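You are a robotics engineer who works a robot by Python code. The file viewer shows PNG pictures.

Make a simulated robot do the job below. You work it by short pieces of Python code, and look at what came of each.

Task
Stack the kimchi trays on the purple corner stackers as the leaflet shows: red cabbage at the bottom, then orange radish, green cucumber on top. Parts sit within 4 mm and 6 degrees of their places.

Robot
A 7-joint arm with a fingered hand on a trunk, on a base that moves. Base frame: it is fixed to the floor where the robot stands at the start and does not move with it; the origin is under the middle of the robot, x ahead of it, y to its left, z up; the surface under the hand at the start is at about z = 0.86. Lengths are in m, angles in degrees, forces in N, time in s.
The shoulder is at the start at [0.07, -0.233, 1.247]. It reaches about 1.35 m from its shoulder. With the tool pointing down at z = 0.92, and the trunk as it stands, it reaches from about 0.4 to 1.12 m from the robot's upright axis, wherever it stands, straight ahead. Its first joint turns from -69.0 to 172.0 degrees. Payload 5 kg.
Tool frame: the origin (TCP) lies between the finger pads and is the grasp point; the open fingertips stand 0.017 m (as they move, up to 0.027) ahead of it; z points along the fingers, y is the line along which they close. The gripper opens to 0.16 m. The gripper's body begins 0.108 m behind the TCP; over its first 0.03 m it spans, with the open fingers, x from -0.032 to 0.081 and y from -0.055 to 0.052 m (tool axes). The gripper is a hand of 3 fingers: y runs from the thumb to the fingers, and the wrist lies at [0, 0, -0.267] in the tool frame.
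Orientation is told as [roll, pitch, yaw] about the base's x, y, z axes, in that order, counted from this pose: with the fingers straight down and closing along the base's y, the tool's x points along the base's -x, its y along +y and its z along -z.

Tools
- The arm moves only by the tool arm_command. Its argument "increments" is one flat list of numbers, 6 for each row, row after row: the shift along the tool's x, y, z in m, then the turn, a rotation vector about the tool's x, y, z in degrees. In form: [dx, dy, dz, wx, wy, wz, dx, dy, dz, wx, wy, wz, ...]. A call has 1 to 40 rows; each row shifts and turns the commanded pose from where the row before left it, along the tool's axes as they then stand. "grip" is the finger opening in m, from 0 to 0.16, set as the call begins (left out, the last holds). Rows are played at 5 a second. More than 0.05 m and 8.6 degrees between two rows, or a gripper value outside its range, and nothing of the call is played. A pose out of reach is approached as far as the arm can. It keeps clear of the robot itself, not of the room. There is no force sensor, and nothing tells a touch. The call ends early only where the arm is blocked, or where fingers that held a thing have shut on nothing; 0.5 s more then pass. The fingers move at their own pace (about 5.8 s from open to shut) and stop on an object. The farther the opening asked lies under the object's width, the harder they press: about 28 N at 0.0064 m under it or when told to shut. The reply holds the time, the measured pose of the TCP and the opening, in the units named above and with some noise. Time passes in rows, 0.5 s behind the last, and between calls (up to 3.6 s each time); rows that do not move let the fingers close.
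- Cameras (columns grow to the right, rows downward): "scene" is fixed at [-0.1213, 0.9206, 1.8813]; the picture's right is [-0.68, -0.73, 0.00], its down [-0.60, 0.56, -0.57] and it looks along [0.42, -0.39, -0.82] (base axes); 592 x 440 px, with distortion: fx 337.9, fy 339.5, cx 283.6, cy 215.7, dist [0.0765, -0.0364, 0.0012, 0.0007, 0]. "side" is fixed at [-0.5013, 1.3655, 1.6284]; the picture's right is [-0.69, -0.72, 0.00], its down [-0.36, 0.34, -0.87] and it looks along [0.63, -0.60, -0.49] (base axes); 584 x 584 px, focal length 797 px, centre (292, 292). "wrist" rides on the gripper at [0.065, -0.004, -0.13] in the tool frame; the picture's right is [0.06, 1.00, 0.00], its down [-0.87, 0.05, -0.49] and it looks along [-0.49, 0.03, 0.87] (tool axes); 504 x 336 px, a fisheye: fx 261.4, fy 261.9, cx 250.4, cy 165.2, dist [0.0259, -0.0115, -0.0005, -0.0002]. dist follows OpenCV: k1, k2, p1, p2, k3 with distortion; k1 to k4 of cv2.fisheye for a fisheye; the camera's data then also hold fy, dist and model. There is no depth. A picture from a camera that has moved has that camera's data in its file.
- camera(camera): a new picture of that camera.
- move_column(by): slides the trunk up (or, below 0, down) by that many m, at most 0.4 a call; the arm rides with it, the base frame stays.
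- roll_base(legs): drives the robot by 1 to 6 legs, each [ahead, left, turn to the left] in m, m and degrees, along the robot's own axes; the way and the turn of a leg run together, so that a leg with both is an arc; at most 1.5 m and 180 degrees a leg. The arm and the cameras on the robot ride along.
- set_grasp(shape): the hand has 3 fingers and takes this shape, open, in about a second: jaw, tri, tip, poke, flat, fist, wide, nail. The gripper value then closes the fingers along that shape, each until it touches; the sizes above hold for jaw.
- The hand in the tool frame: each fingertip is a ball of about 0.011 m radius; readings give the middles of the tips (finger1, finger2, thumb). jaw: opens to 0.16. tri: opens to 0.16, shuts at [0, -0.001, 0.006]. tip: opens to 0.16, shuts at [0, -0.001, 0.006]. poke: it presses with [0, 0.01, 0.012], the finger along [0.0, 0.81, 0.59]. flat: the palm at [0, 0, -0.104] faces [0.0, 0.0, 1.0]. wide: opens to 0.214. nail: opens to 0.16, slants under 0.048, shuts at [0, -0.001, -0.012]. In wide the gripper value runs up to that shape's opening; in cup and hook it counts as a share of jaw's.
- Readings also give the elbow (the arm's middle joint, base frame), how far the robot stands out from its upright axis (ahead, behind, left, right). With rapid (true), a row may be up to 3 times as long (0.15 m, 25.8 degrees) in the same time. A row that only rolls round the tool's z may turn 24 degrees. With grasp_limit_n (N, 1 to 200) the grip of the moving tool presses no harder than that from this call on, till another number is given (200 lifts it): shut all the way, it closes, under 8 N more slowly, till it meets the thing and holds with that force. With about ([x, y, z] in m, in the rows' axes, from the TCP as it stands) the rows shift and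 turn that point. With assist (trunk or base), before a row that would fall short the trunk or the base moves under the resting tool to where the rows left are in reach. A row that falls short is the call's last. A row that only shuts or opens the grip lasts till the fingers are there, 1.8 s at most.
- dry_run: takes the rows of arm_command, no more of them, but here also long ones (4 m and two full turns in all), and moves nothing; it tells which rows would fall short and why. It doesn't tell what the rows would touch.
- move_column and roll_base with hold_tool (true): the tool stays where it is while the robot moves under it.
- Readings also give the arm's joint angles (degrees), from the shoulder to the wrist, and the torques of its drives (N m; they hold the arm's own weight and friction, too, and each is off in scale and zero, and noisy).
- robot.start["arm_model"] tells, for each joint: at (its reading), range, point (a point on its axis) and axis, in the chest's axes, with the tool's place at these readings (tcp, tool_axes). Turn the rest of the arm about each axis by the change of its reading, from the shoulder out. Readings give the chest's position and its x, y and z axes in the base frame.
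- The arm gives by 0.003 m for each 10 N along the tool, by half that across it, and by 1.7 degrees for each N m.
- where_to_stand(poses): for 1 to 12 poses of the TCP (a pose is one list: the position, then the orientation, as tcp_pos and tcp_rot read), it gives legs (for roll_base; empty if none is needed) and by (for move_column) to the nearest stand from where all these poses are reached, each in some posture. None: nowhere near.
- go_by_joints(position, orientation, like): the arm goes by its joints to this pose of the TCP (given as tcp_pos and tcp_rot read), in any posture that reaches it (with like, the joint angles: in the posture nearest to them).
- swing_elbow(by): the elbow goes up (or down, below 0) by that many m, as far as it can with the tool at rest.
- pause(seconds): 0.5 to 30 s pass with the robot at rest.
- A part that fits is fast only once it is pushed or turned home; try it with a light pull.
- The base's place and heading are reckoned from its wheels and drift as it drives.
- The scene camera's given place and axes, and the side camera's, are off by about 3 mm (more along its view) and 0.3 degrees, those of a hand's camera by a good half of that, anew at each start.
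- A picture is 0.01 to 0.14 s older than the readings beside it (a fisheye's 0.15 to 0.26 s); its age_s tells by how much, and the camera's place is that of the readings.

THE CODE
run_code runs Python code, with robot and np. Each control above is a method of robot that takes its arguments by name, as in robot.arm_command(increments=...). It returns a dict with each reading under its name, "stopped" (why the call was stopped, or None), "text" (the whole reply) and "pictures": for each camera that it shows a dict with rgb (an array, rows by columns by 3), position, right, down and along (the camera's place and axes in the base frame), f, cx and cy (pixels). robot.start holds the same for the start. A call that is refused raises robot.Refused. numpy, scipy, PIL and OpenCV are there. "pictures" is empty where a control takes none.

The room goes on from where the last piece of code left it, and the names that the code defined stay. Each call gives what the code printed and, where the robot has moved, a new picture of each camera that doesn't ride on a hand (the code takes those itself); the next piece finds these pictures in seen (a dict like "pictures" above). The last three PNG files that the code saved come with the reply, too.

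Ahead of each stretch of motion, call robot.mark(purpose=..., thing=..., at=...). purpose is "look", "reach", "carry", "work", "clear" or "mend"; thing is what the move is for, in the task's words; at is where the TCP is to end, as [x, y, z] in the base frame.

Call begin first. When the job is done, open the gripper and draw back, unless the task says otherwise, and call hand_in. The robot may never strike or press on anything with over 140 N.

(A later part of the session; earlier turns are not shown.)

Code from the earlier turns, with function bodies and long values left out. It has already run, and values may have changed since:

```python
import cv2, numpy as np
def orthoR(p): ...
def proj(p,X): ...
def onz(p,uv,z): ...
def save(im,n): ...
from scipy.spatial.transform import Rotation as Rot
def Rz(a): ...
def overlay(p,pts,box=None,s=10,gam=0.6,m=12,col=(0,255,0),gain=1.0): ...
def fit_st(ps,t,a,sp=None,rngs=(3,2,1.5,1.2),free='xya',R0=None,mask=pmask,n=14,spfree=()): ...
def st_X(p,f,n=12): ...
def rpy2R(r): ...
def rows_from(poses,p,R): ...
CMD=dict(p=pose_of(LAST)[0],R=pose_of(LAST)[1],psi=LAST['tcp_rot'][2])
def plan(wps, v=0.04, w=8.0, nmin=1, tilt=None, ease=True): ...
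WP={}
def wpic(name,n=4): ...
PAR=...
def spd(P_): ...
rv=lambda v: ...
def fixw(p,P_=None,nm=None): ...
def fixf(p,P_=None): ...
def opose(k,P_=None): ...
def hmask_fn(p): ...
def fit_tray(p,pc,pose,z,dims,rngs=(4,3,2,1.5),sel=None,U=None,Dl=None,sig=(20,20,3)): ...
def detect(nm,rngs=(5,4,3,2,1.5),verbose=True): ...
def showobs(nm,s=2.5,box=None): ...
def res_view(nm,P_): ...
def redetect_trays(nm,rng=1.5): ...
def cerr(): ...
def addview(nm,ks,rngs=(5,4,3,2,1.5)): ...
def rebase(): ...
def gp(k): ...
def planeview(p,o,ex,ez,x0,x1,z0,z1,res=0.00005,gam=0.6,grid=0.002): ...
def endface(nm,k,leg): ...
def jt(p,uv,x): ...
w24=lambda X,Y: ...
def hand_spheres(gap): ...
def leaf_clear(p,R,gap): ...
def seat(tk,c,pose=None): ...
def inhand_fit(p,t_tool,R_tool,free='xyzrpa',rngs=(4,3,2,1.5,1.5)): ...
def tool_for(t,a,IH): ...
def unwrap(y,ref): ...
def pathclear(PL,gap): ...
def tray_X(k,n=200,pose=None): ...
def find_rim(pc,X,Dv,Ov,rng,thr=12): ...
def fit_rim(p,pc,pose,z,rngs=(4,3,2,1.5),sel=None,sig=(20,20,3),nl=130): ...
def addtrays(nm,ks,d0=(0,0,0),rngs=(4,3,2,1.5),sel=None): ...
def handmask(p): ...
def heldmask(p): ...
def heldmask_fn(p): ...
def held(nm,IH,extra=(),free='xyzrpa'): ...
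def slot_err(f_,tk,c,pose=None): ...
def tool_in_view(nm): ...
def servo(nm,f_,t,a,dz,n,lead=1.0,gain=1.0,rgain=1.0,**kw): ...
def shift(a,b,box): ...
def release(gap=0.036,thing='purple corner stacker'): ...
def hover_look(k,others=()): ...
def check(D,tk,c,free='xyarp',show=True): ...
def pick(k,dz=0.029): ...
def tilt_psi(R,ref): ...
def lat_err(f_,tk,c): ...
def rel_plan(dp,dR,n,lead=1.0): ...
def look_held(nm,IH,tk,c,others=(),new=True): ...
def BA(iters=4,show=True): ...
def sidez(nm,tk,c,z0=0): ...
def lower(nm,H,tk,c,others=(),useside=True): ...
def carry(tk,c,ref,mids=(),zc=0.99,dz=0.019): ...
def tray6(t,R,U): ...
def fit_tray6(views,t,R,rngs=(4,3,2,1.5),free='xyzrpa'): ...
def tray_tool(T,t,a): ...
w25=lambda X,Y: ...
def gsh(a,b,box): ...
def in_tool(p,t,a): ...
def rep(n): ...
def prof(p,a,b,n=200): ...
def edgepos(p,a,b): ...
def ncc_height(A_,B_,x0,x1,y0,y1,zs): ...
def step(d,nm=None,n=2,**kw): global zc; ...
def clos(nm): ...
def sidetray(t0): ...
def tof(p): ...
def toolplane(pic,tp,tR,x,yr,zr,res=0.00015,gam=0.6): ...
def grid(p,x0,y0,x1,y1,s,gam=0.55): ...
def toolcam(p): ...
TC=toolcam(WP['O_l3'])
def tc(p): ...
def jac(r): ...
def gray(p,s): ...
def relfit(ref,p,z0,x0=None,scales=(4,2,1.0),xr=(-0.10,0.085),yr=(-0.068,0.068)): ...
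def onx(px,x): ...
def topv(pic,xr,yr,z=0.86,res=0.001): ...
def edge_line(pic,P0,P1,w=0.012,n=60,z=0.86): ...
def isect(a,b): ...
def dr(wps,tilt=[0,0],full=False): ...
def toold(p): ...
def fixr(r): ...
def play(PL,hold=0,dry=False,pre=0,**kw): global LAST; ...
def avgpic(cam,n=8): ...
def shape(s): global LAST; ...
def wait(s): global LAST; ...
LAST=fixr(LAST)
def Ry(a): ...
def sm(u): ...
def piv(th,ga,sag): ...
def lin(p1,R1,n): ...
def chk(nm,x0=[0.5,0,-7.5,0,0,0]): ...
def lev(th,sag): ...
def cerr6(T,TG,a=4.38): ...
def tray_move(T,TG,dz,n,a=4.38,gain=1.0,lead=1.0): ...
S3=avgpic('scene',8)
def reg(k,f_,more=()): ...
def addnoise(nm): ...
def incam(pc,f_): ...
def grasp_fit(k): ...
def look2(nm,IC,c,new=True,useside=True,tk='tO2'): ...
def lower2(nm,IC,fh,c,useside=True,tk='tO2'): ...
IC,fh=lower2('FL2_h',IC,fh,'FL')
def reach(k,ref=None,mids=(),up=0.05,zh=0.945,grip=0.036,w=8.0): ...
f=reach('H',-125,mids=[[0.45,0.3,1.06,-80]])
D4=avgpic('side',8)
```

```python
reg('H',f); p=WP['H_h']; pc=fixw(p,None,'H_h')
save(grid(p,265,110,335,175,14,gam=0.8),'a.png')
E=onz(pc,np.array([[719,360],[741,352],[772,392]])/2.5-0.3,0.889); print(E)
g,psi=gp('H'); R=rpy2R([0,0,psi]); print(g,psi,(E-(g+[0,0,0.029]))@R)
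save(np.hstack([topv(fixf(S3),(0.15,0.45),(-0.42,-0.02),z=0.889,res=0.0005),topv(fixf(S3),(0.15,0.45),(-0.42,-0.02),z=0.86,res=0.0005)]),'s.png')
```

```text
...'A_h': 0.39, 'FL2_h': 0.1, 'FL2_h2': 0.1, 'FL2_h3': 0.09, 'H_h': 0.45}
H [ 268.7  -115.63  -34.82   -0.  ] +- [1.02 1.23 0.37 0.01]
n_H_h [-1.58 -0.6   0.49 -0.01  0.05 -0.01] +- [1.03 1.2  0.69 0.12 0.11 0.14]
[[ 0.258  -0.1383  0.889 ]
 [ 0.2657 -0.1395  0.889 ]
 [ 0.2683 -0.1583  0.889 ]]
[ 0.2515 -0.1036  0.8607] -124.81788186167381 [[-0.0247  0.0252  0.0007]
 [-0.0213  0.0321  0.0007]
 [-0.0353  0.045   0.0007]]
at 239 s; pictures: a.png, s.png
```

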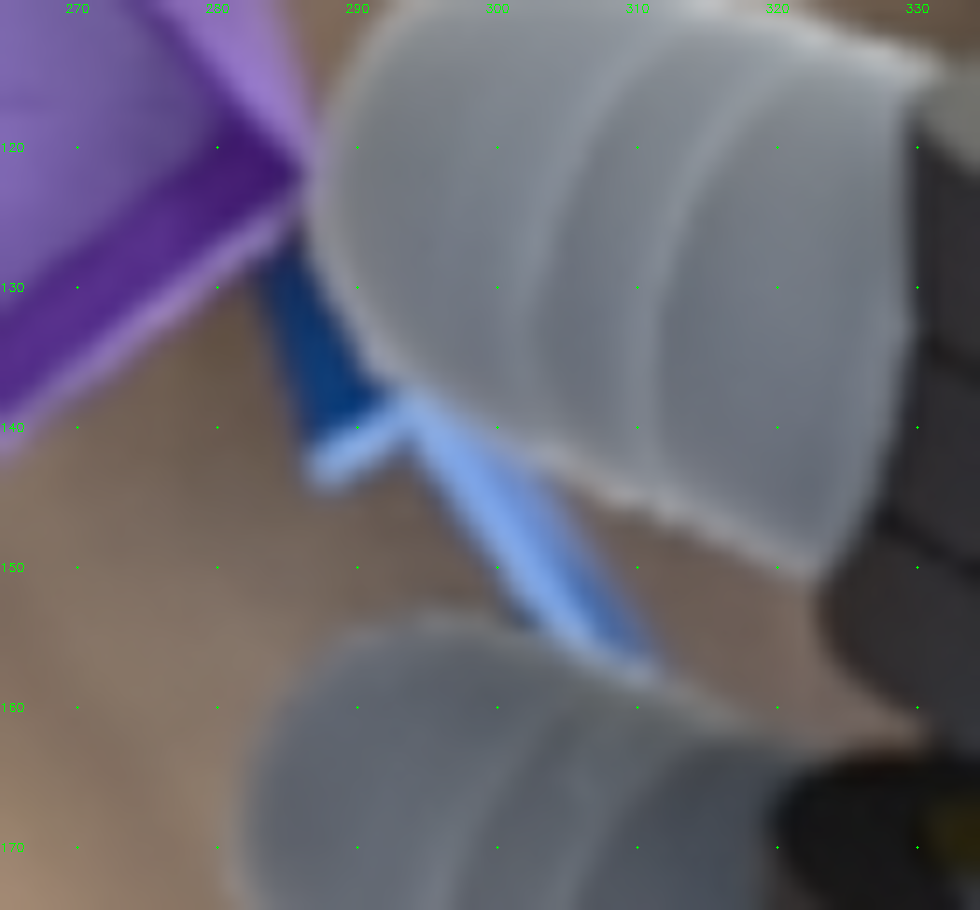

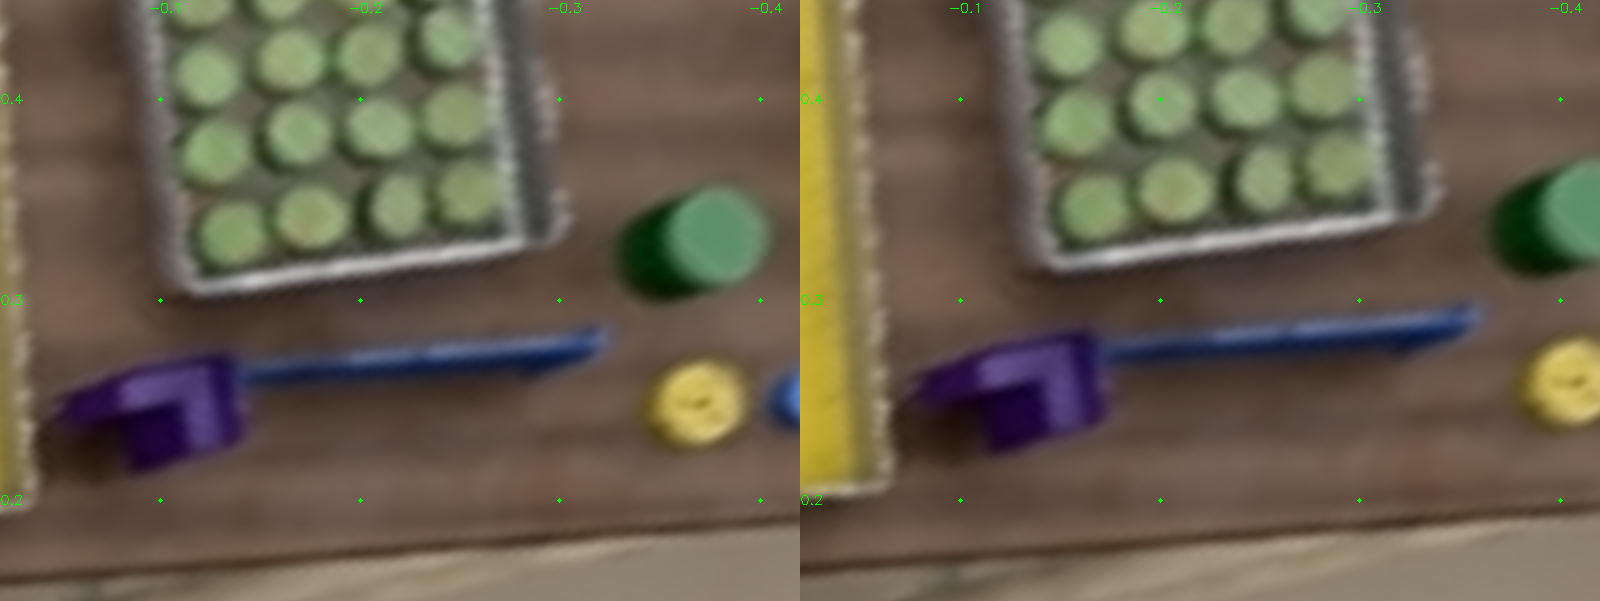

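```python
tp,tR=tool_in_view('H_h'); rebase(); g,psi=gp('H'); psi=unwrap(psi,CMD['psi']); g=g+0.8*(CMD['p']-tp); R=rpy2R([0,0,psi]); g=g+R@[0.0015,-0.0012,0]
tl=13*np.cross(R[:,1],[0,0,1])[:2]; R1=rv(np.r_[tl,0])@R
PL=lin(np.array([g[0],g[1],0.925]),R1,4); PL+=[(np.array([g[0],g[1],z]),R1,PL[-1][2]) for z in(0.915,0.906,0.901,g[2]+0.0385)]
PL=[(np.r_[q[0][:2],z],q[1],q[2]) for q,z in zip(PL,CMD['p'][2]+(g[2]+0.0385-CMD['p'][2])*sm(np.arange(1,9)/8))]
play(PL); p=wpic('H_g0',3)
ff=fit_st([fixw(p)],opose('H')[0]+0.8*(WP['H_h']['tp']-tp),opose('H')[1],spd(PAR),(6,5,4,3,2,1.5),free='xyza',mask=hmask_fn(p)); print('corner in tool',p['tR'].T@(ff['t']+[0,0,0.0385]-p['tp'])*1e3,ff['rms'])
save(overlay(fixw(p),st_X(p,ff),box=(130,30,390,260),s=4,gam=0.8),'a.png')
```

```text
t 241.0 stop None pos [0.2527, -0.1008, 0.8994] rot [12.9, -0.1, -124.94] gap 0.0352 
  err mm [0.  0.4 0.6] q [87.6, 115.9, -120.2, 124.1, -54.6, -27.9, 147.1] 
  tq [-8.61, -1.42, 12.82, 5.85, 0.9, -0.95, -0.39] tips [[0.015, 0.0266, 0.0067], [-0.0149, 0.0271, 0.0059], [-0.0001, -0.0291, 0.0035]] chest [-0.2619, 0.4789, 1.4649]
corner in tool [-5.235  19.5957  4.9545] 0.4549609723220102
at 241 s; pictures: scene, side, a.png
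```

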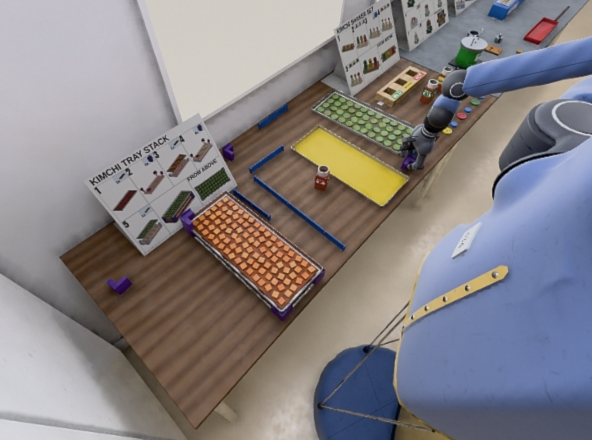

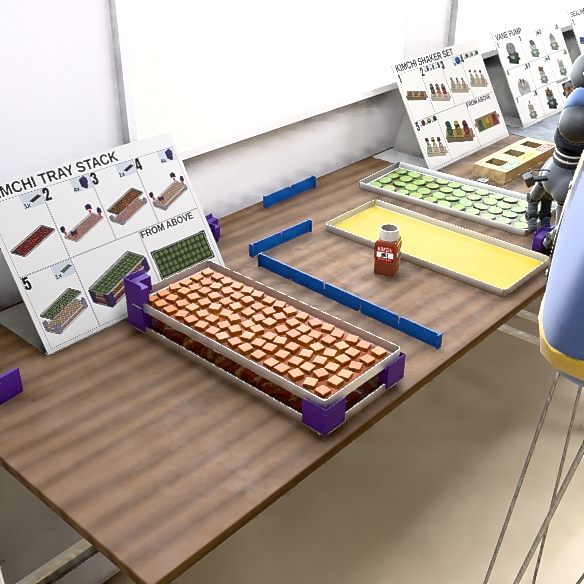

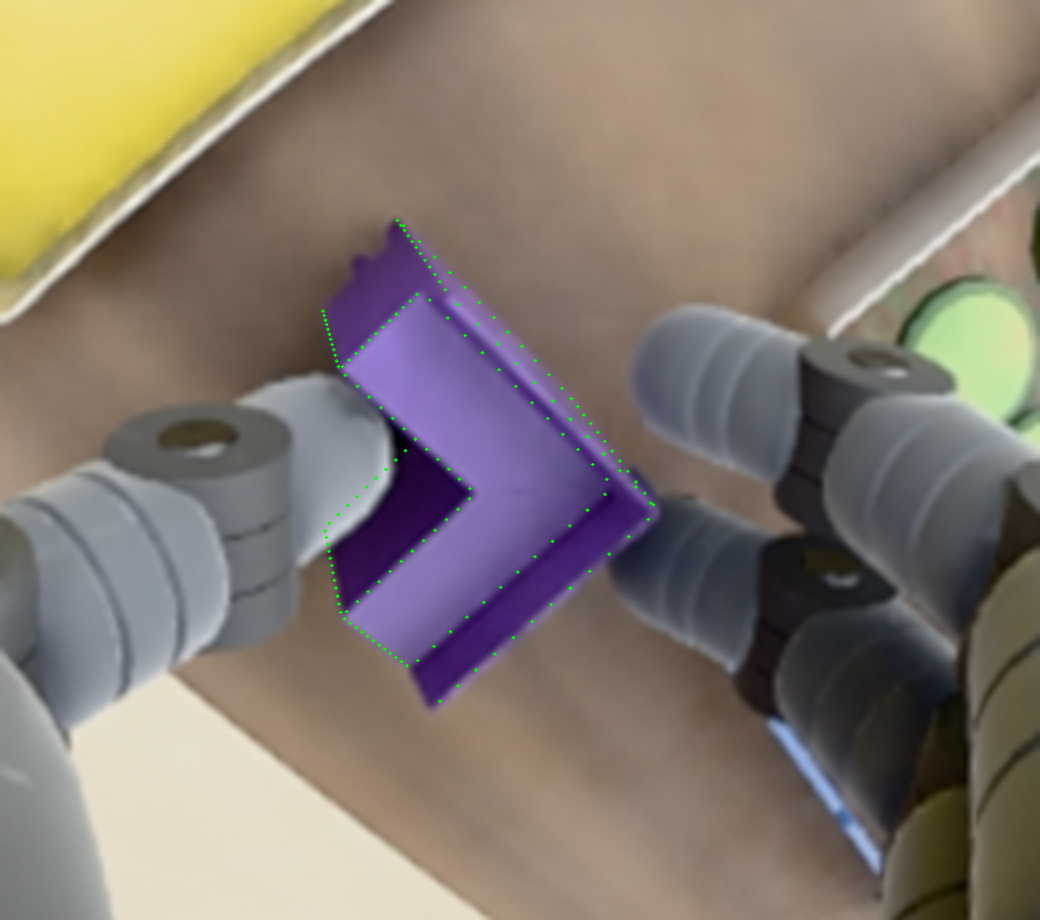

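```python
play([],hold=3,grip=0.0,grasp_limit_n=15); pg=wpic('H_g'); heldmask(pg)
C=orthoR(fixw(pg)); ic=incam(fixw(p),ff)
fg=fit_st([fixw(pg)],fixw(pg)['position']+C.T@ic[0]+pg['tR']@[0.003,0,0],0,spd(PAR),(6,5,4,3,2,1.5,1.5),free='xyzrpa',R0=C.T@ic[1],mask=heldmask_fn(pg),n=20)
print(np.round(pg['tR'].T@(fg['t']-pg['tp'])*1e3,1),np.round(Rot.from_matrix(fg['R']@Rz(225-opose('H')[1])).as_rotvec(degrees=True),2),fg['t'],fg['rms'])
save(overlay(fixw(pg),st_X(pg,fg),box=(130,30,390,260),s=4,gam=0.8),'a.png')
```

```text
t 243.2 stop None pos [0.2532, -0.1003, 0.8991] rot [12.9, -0.1, -124.94] gap 0.0161 
  err mm [0.5 0.9 0.3] q [87.6, 115.9, -120.2, 124.1, -54.6, -27.9, 147.1] 
  tq [-8.53, -1.79, 12.43, 5.71, 0.95, -0.92, -0.34] tips [[0.0149, 0.0158, 0.0066], [-0.0154, 0.0178, 0.0063], [-0.0006, -0.0201, 0.0035]] chest [-0.2619, 0.4789, 1.4649]
[-5.4 10.2 42.1] [-1.86  0.34 -2.87] [ 0.2659 -0.1158  0.8604] 0.38465590946968825
at 243 s; pictures: scene, side, a.png
```

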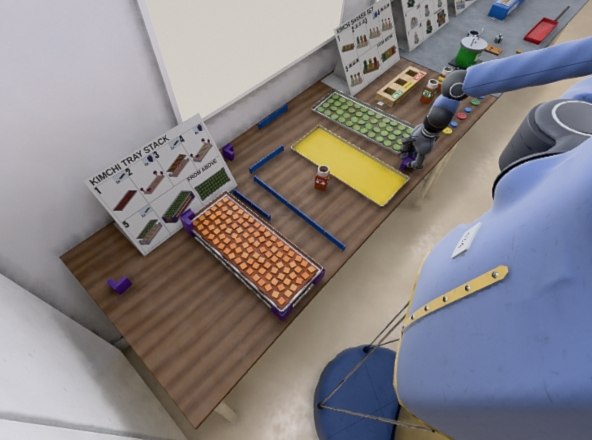

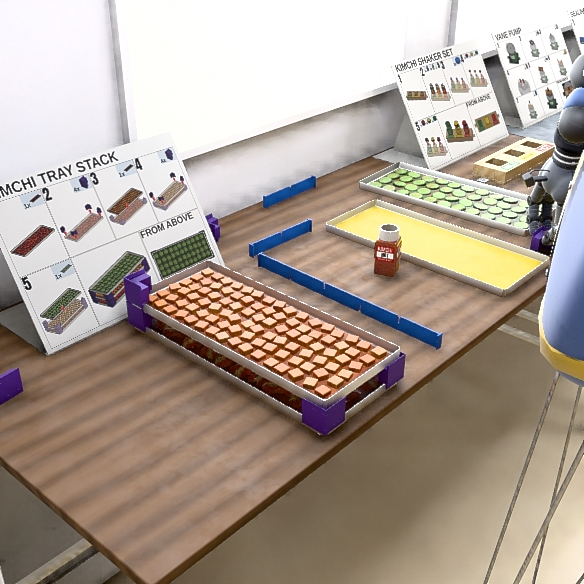

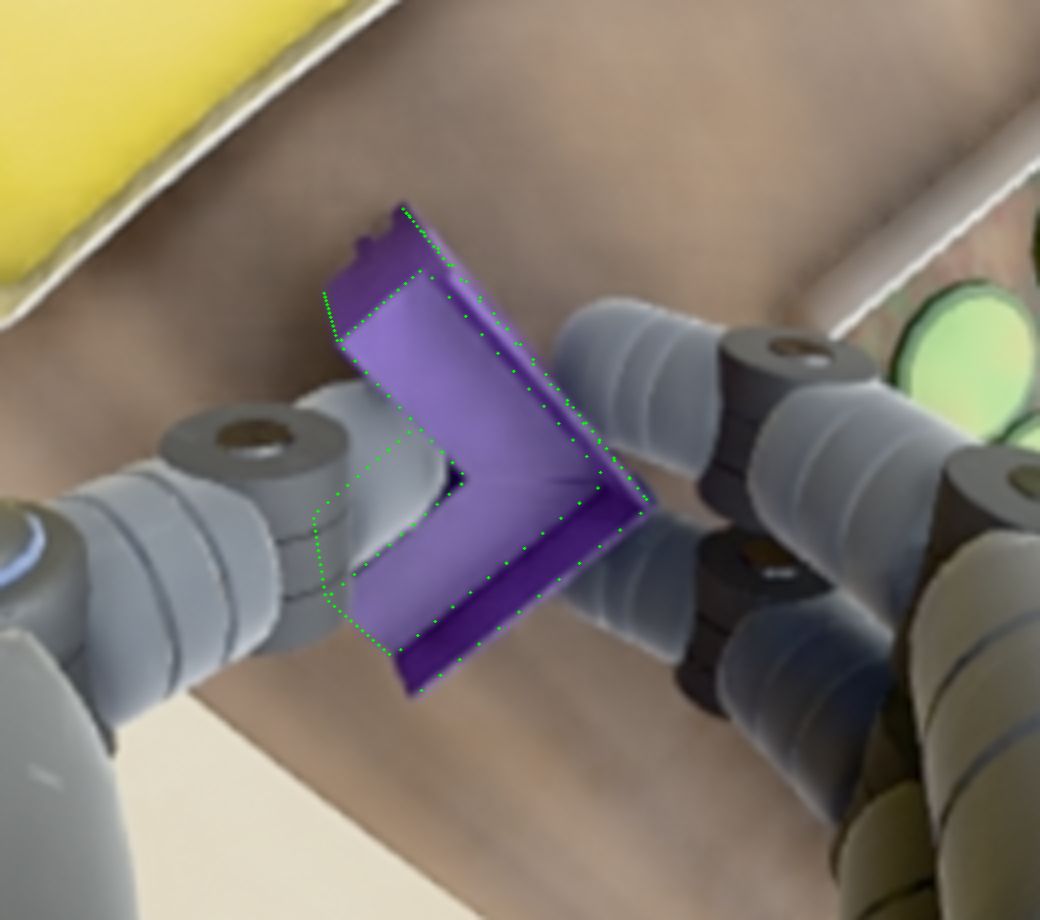

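```python
def ic2ih(IC): C=orthoR(TC); return TC['position']+C.T@IC[0],C.T@IC[1]
def carry2(IC,c,ref,mids=(),zc=1.02,dz=0.019,tk='tO2',first=None):
    rebase(); p,R=tool_for(*seat(tk,c),ic2ih(IC)); tl,psi=tilt_psi(R,ref); s=CMD['p']; p0=CMD['psi']; print(p,tl,psi)
    PL=plan((first or [[s[0],s[1],s[2]+0.045,p0],[s[0],s[1],zc,p0]])+list(mids)+[[p[0],p[1],max(zc,p[2]+0.08),psi],[p[0],p[1],p[2]+dz,psi]],tilt=tl)
    print('rot miss',np.round(Rot.from_matrix(PL[-1][1]@R.T).as_rotvec(degrees=True),2))
    assert pathclear(PL,0.015)>0.004
    robot.mark(purpose='carry',thing='purple corner stacker',at=p.tolist()); play(PL); assert LAST['finger_gap']>0.008
IC=incam(fixw(pg),fg); print(ic2ih(IC)[0])
carry2(IC,'NL',49,mids=[[0.24,0.3,1.04,-40]])
IC,fh=look2('NL2_h',IC,'NL')
```

```text
[-0.004   0.0117  0.0434]
[0.1419 0.6816 0.96  ] [ 6.0268 10.6323] 52.310780076702784
rot miss [ 0.02 -0.01  0.18]
rows 28 leaflet 0.4166 wall 0.5401
Traceback (most recent call last):
  File "code108", line 9, in <module>
    carry2(IC,'NL',49,mids=[[0.24,0.3,1.04,-40]])
    ~~~~~~^^^^^^^^^^^^^^^^^^^^^^^^^^^^^^^^^^^^^^^
  File "code108", line 7, in carry2
    robot.mark(purpose='carry',thing='purple corner stacker',at=p.tolist()); play(PL); assert LAST['finger_gap']>0.008
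                                                                             ~~~~^^^^
  File "code90", line 12, in play
    assert d.startswith('every row is in reach'),d
           ~~~~~~~~~~~~^^^^^^^^^^^^^^^^^^^^^^^^^
AssertionError: would fall short: row 11, 12, 14, 25, 26, 27, 28 (row 11: joint 4 at its end (1 is at the shoulder); short by 0.025 m and 5.0 degrees; another posture of the arm reaches the last pose; with assist the robot looks for a place from which the rows are in reach)
fingertips at the last pose, as now bent (base frame): [[0.116, 0.681, 0.976], [0.132, 0.706, 0.975], [0.153, 0.671, 0.97]]
at 243 s; pictures: scene, side
```

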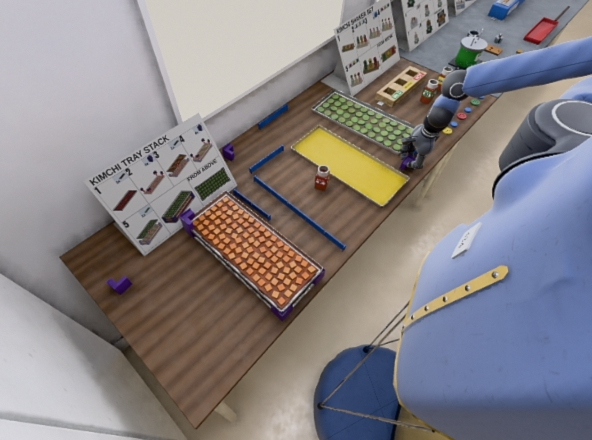

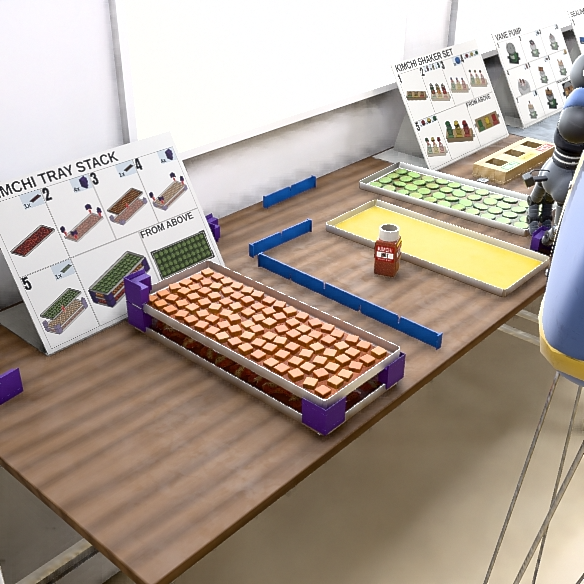

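```python
def dpl(PL):
    rows=rows_from([(a,b) for a,b,c in PL],CMD['p'],CMD['R']); return str(len(PL))+' '+robot.dry_run(increments=rows.ravel().tolist())['text'].split('\n')[0]
def cplan(IC,c,ref,mids=(),zc=1.02,dz=0.019,tk='tO2',first=None):
    p,R=tool_for(*seat(tk,c),ic2ih(IC)); tl,psi=tilt_psi(R,ref); s=CMD['p']; p0=CMD['psi']
    return plan((first or [[s[0],s[1],s[2]+0.045,p0],[s[0],s[1],zc,p0]])+list(mids)+[[p[0],p[1],max(zc,p[2]+0.07),psi],[p[0],p[1],p[2]+dz,psi]],tilt=tl)
rebase()
for mids in([[0.36,0.2,1.06,-60],[0.34,0.55,1.06,10]],[[0.31,0.2,1.04,-60],[0.30,0.55,1.04,10]]):
    for dz in(0.019,-0.004): print(dpl(cplan(IC,'NL',49,mids,dz=dz)))
print(dpl(cplan(IC,'NR',139,[[0.33,0.2,1.05,-20],[0.3,0.45,1.05,80]],dz=-0.004)))
```

```text
29 would fall short: row 23, 24, 25, 26, 27, 28 (row 23: joint 1, 2 at its end (1 is at the shoulder); short by 0.031 m and 6.0 degrees; another posture of the arm reaches the last pose; with assist the robot looks for a place from which the rows are in reach)
29 would fall short: row 22, 23, 24, 25, 26, 27, 28 (row 22: joint 1, 2 at its end (1 is at the shoulder); short by 0.006 m and 1.0 degrees; another posture of the arm reaches the last pose; with assist the robot looks for a place from which the rows are in reach)
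28 every row is in reach
28 every row is in reach
39 would fall short: row 32, 33, 34, 35, 36, 37, 38 (row 32: joint 1, 2 at its end (1 is at the shoulder); short by 0.014 m and 6.0 degrees; another posture of the arm reaches the last pose; with assist the robot looks for a place from which the rows are in reach)
at 243 s; pictures: scene, side
```

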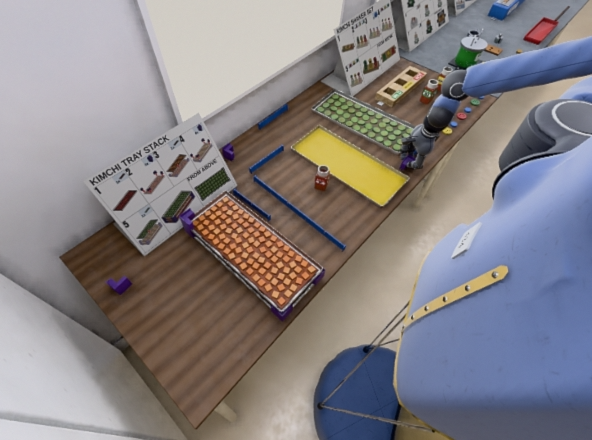

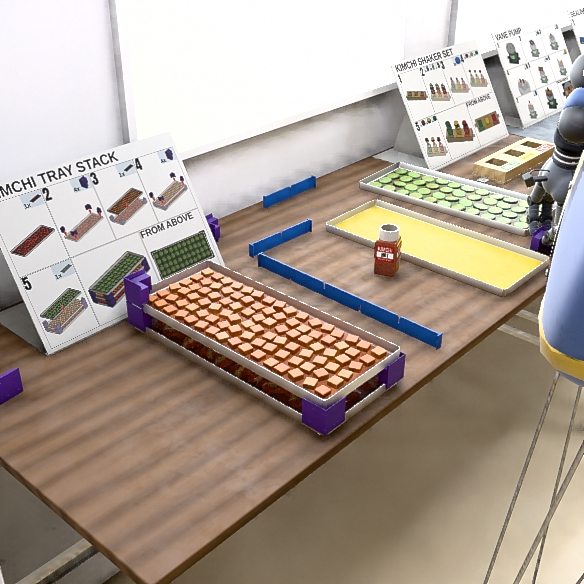

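```python
for zc_,z in((0.97,1.0),(0.99,1.02),(1.02,1.04)):
    for x in(0.29,0.32,0.35):
        print(zc_,z,x,dpl(cplan(IC,'NL',49,[[x,0.18,z,-60],[0.31,0.50,1.04,5]],zc=zc_))[:110])
```

```text
0.97 1.0 0.29 27 every row is in reach
0.97 1.0 0.32 27 every row is in reach
0.97 1.0 0.35 27 every row is in reach
0.99 1.02 0.29 28 every row is in reach
0.99 1.02 0.32 28 every row is in reach
0.99 1.02 0.35 28 every row is in reach
1.02 1.04 0.29 28 every row is in reach
1.02 1.04 0.32 28 every row is in reach
1.02 1.04 0.35 28 every row is in reach
at 243 s; pictures: scene, side
```

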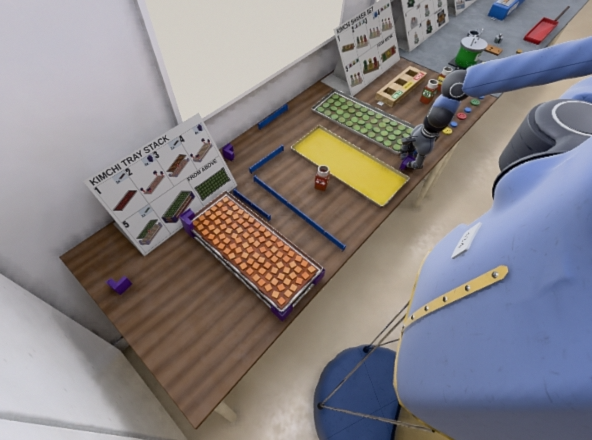

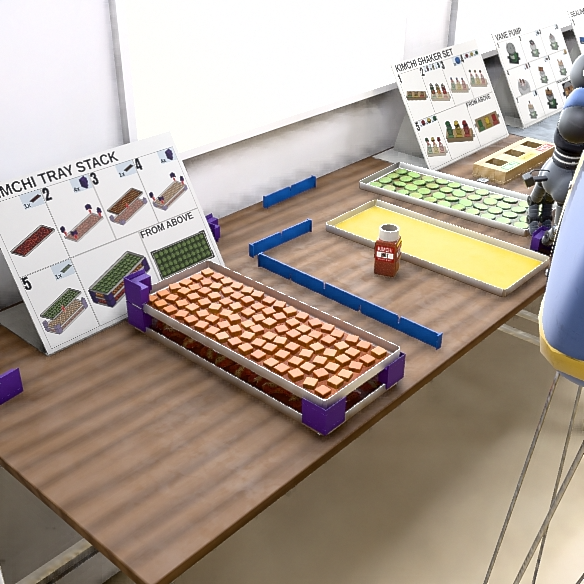

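```python
carry2(IC,'NL',49,mids=[[0.31,0.18,1.01,-60],[0.31,0.50,1.04,5]],zc=0.98)
IC,fh=look2('NL2_h',IC,'NL')
```

```text
[0.1419 0.6816 0.96  ] [ 6.0268 10.6323] 52.310780076702784
rot miss [ 0.02 -0.01  0.18]
rows 28 leaflet 0.3339 wall 0.4672
t 250.1 stop None pos [0.1383, 0.6815, 0.9787] rot [11.9, 1.8, 52.36] gap 0.016 
  err mm [-3.6 -0.1 -0.3] q [88.7, 22.7, -108.9, 130.0, -64.7, -8.5, 72.8] 
  tq [54.21, -3.18, 12.93, 5.59, 1.02, -0.34, -0.38] tips [[0.0149, 0.0158, 0.0066], [-0.0156, 0.0167, 0.0062], [-0.0006, -0.0201, 0.0035]] chest [-0.2566, 0.4865, 1.4657]
NL2_h tO2 [0.3663 0.6157 4.5796] d [-0.0844  1.0069  0.214 ] 32 0.06
...L2_h': 0.1, 'FL2_h2': 0.1, 'FL2_h3': 0.09, 'H_h': 0.45, 'NL2_h': 0.14}
tO2 [366.41 614.68   4.37  48.45] +- [0.6  0.53 0.06 0.27]
n_NL2_h [ 0.04 -0.26  0.06 -0.01 -0.   -0.03] +- [0.76 0.87 0.86 0.12 0.12 0.13]
NL slot err mm (corner, legx end, legy end; seat axes) [[-0.7, -3.1, 17.3], [-0.7, -3.0, 16.9], [-0.7, -3.1, 17.6]] rot [0.41 0.58 0.1 ] rms 0.35
NL slot err mm (corner, legx end, legy end; seat axes) [[-0.9, -3.1, 17.1], [-0.9, -2.9, 16.4], [-1.1, -3.1, 17.4]] rot [0.43 1.01 0.27] rms 0.4
at 250 s; pictures: scene, side, a.png
```

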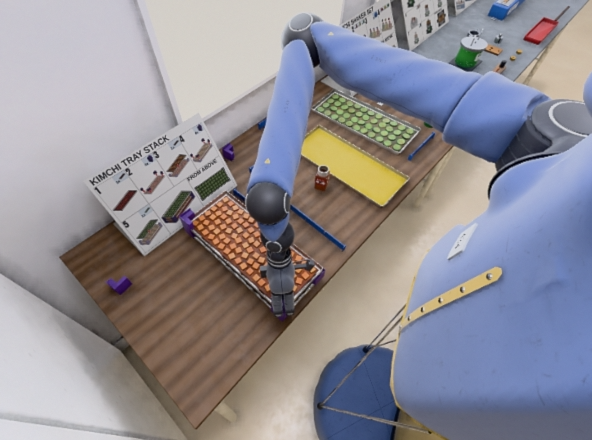

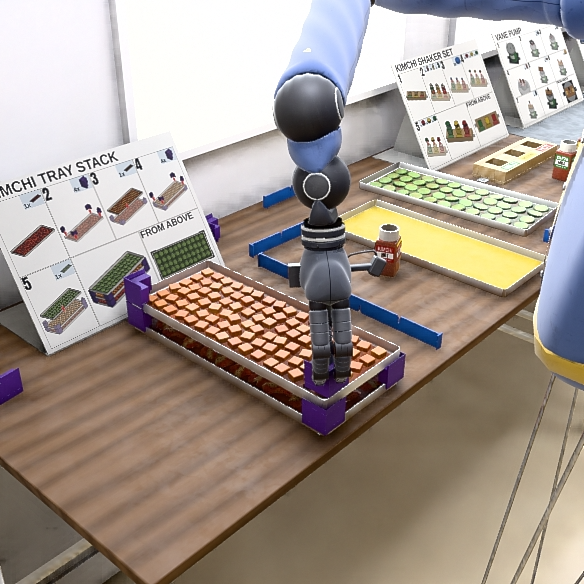

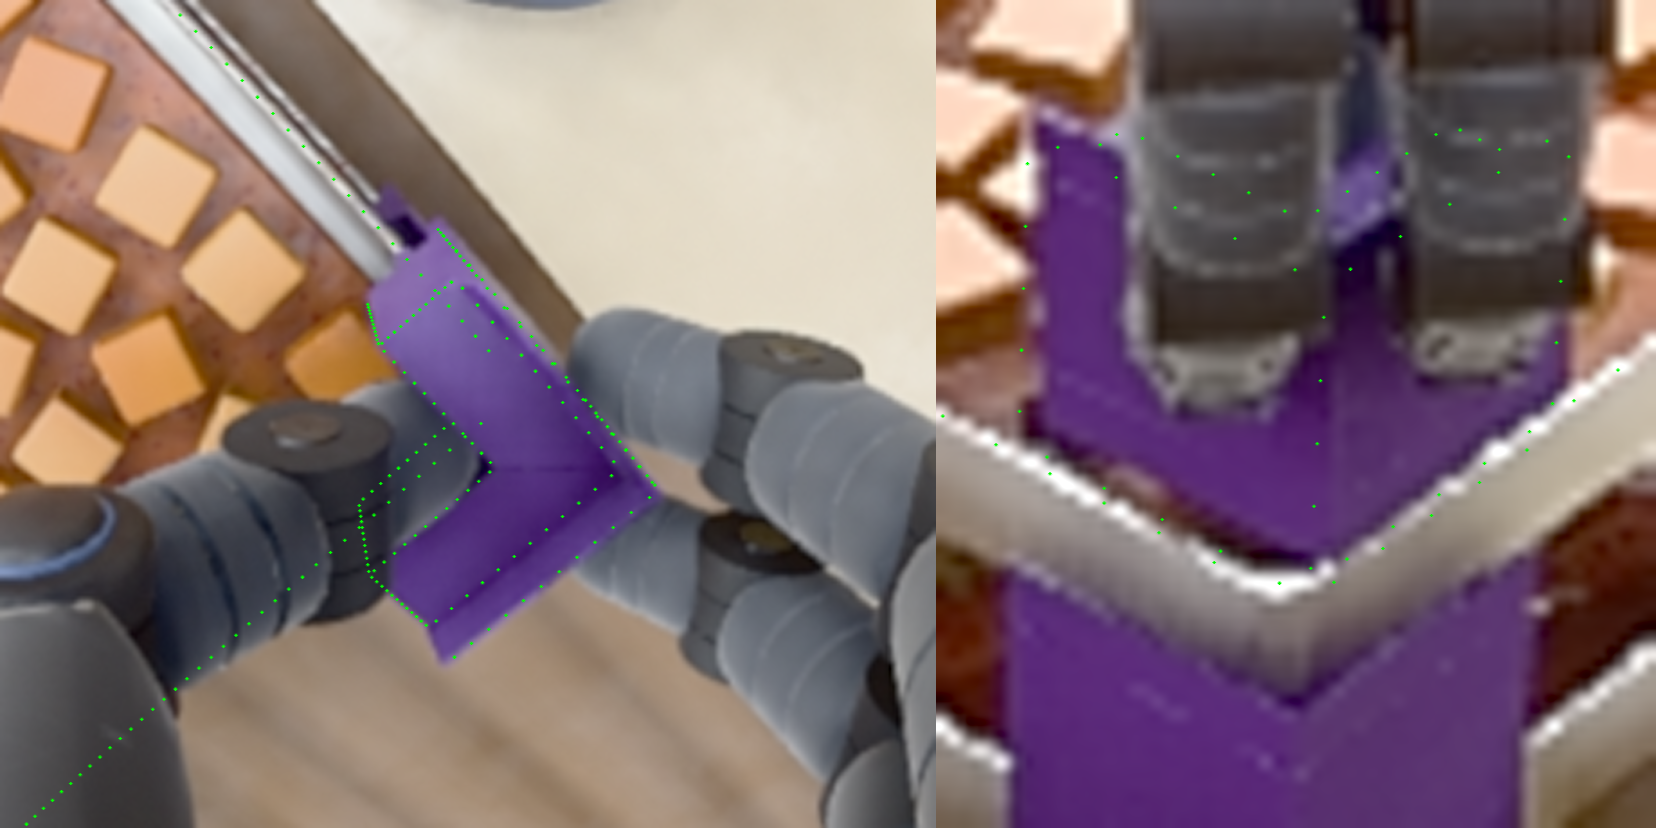

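```python
def sidefix(nm,fh,c,free='yz',tk='tO2'):
    p=WP[nm]; Dn=p['side']; f_=fit_st([fixf(Dn)],fh['t'],0,spd(PAR),(2.5,2,1.5,1.2),free=free,R0=fh['R'],mask=heldmask_fn(p),n=20); print('side fix mm',np.round((f_['t']-fh['t'])*1e3,1),f_['n']); slot_err(f_,tk,c)
    cu=proj(fixf(Dn),f_['t']+f_['R']@[.015,.015,.012])[0].astype(int)
    save(overlay(fixf(Dn),np.vstack([st_X(Dn,f_,5),tray_X(tk,50)]),box=(cu[0]-30,cu[1]-34,cu[0]+30,cu[1]+35),s=12,gam=0.7),'d.png'); return f_
f2=sidefix('NL2_h',fh,'NL')
```

```text
side fix mm [ 0.  -1.3  3.9] 112
NL slot err mm (corner, legx end, legy end; seat axes) [[0.4, -3.2, 20.9], [0.4, -3.0, 20.2], [0.2, -3.2, 21.2]] rot [0.43 1.01 0.27] rms 0.4
at 250 s; pictures: d.png
```

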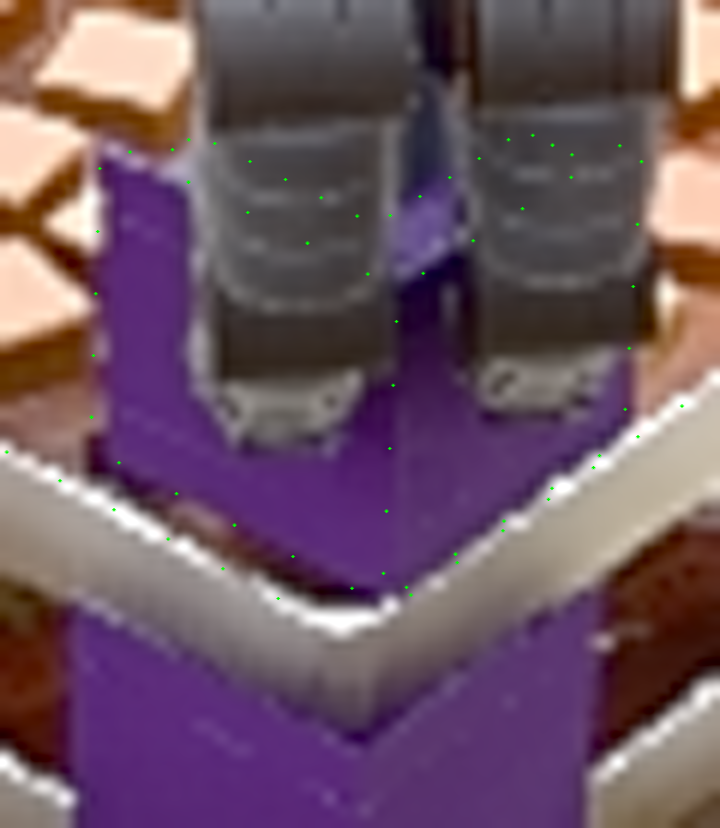

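```python
f2['t']=f2['t']+[0,-0.0002,-0.0012]
servo('NL2_h',f2,*seat('tO2','NL'),0.0125,3,lead=0.8,gain=0.95,rgain=0.5)
IC,fh=look2('NL2_h2',IC,'NL',useside=False); f2=sidefix('NL2_h2',fh,'NL')
```

```text
servo mm [ 3.1  1.2 -7.1] deg [-0.52  0.18 -0.14]
t 251.0 stop None pos [0.1411, 0.6811, 0.9726] rot [11.9, 2.2, 52.56] gap 0.016 
  err mm [-0.3 -1.6  1. ] q [88.2, 22.8, -109.1, 129.0, -64.6, -8.2, 71.9] 
  tq [55.33, -4.11, 13.09, 5.96, 1.01, -0.37, -0.3] tips [[0.0149, 0.0158, 0.0066], [-0.0156, 0.0167, 0.0062], [-0.0006, -0.0201, 0.0035]] chest [-0.2565, 0.4864, 1.4657]
NL2_h2 tO2 [0.3654 0.6151 4.5126] d [-0.9981  0.4424  0.1442] 29 0.06
..._h2': 0.1, 'FL2_h3': 0.09, 'H_h': 0.45, 'NL2_h': 0.14, 'NL2_h2': 0.12}
tO2 [366.3  614.67   4.37  48.45] +- [0.56 0.51 0.06 0.27]
n_NL2_h2 [ 0.77  0.01  0.02  0.   -0.02 -0.02] +- [0.71 0.87 0.86 0.12 0.12 0.13]
NL slot err mm (corner, legx end, legy end; seat axes) [[-2.0, 0.1, 12.3], [-2.0, 0.3, 10.9], [-2.2, 0.1, 12.4]] rot [0.16 1.99 0.26] rms 0.34
side fix mm [ 0.  -3.5  1.2] 97
NL slot err mm (corner, legx end, legy end; seat axes) [[1.5, -0.1, 13.4], [1.5, 0.1, 12.0], [1.3, -0.1, 13.5]] rot [0.16 1.99 0.26] rms 0.41
at 251 s; pictures: scene, side, a.png, d.png
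```

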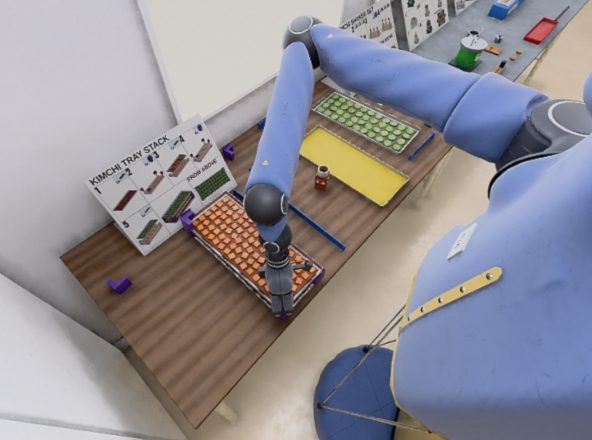

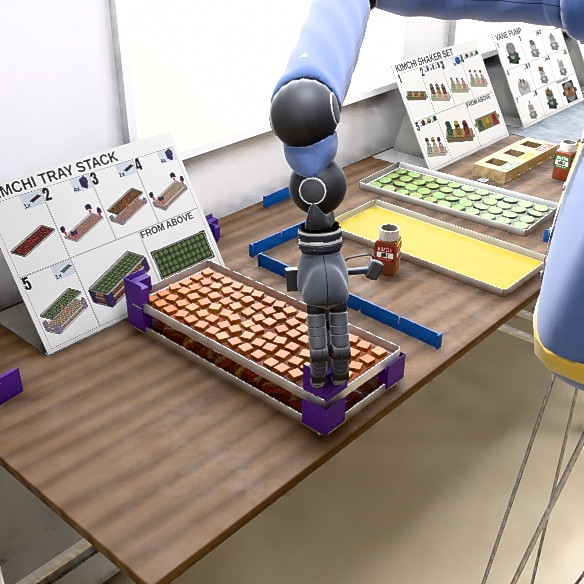

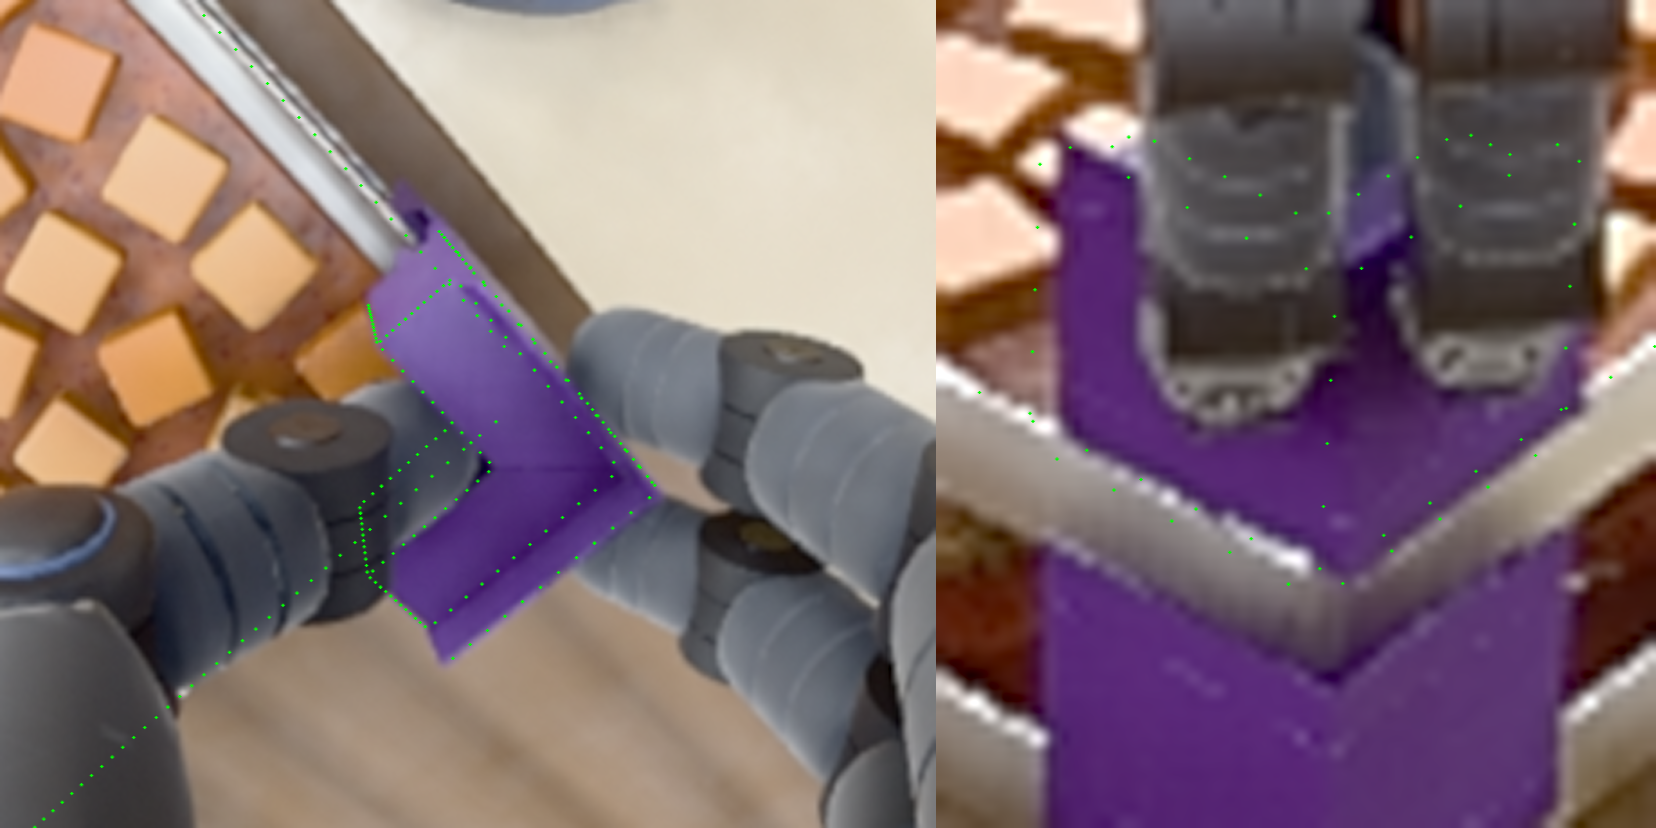

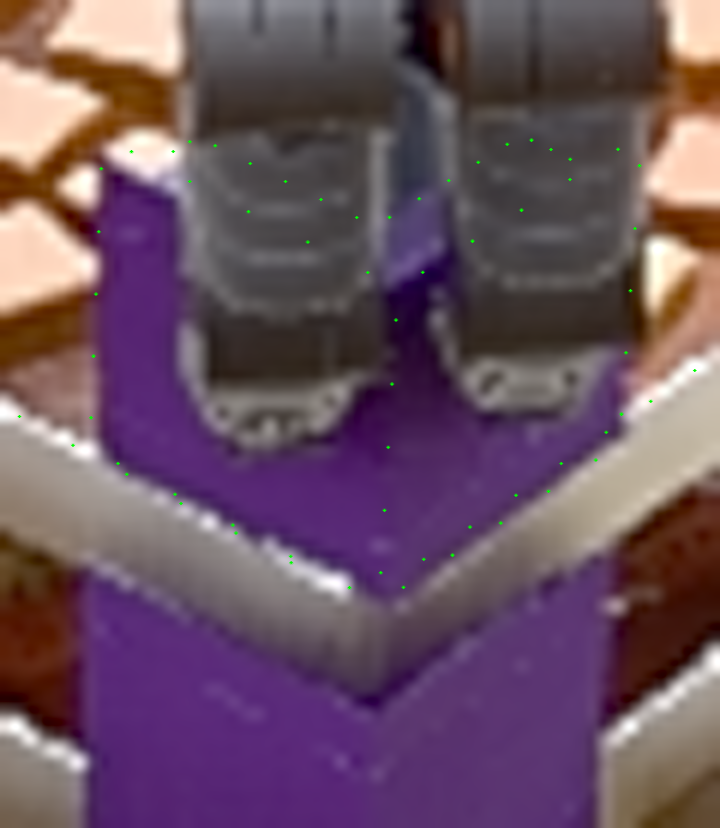

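```python
servo('NL2_h2',f2,*seat('tO2','NL'),-0.0015,5,lead=0.4,gain=0.8,rgain=0.4)
IC,fh=look2('NL2_h3',IC,'NL',useside=False); f2=sidefix('NL2_h3',fh,'NL')
```

```text
servo mm [ -0.    1.8 -14.6] deg [-0.8  0.  -0.1]
t 252.4 stop None pos [0.1423, 0.6835, 0.9629] rot [11.3, 2.9, 52.36] gap 0.0172 
  err mm [1.2 0.6 4.9] q [87.6, 22.2, -109.5, 127.8, -65.0, -8.2, 71.6] 
  tq [45.02, -4.78, 8.67, 3.74, 1.11, -1.55, -0.48] tips [[0.0149, 0.0158, 0.0066], [-0.0148, 0.0179, 0.0054], [-0.0001, -0.0177, 0.0029]] chest [-0.2586, 0.485, 1.4661]
NL2_h3 tO2 [0.3677 0.6132 4.3789] d [ 1.4116 -1.4942  0.0078] 26 0.05
..._h3': 0.09, 'H_h': 0.45, 'NL2_h': 0.14, 'NL2_h2': 0.12, 'NL2_h3': 0.1}
tO2 [366.43 614.57   4.38  48.47] +- [0.54 0.49 0.05 0.27]
n_NL2_h3 [-1.09  0.96 -0.27  0.03  0.03  0.01] +- [0.67 0.88 0.85 0.12 0.12 0.13]
NL slot err mm (corner, legx end, legy end; seat axes) [[-4.3, 0.1, 5.7], [-4.3, 0.3, 4.0], [-4.6, 0.1, 5.9]] rot [0.18 2.44 0.4 ] rms 0.45
side fix mm [ 0.  -3.2  0.3] 92
NL slot err mm (corner, legx end, legy end; seat axes) [[-1.1, -0.2, 6.0], [-1.1, 0.1, 4.3], [-1.4, -0.2, 6.1]] rot [0.18 2.44 0.4 ] rms 0.52
at 252 s; pictures: scene, side, a.png, d.png
```

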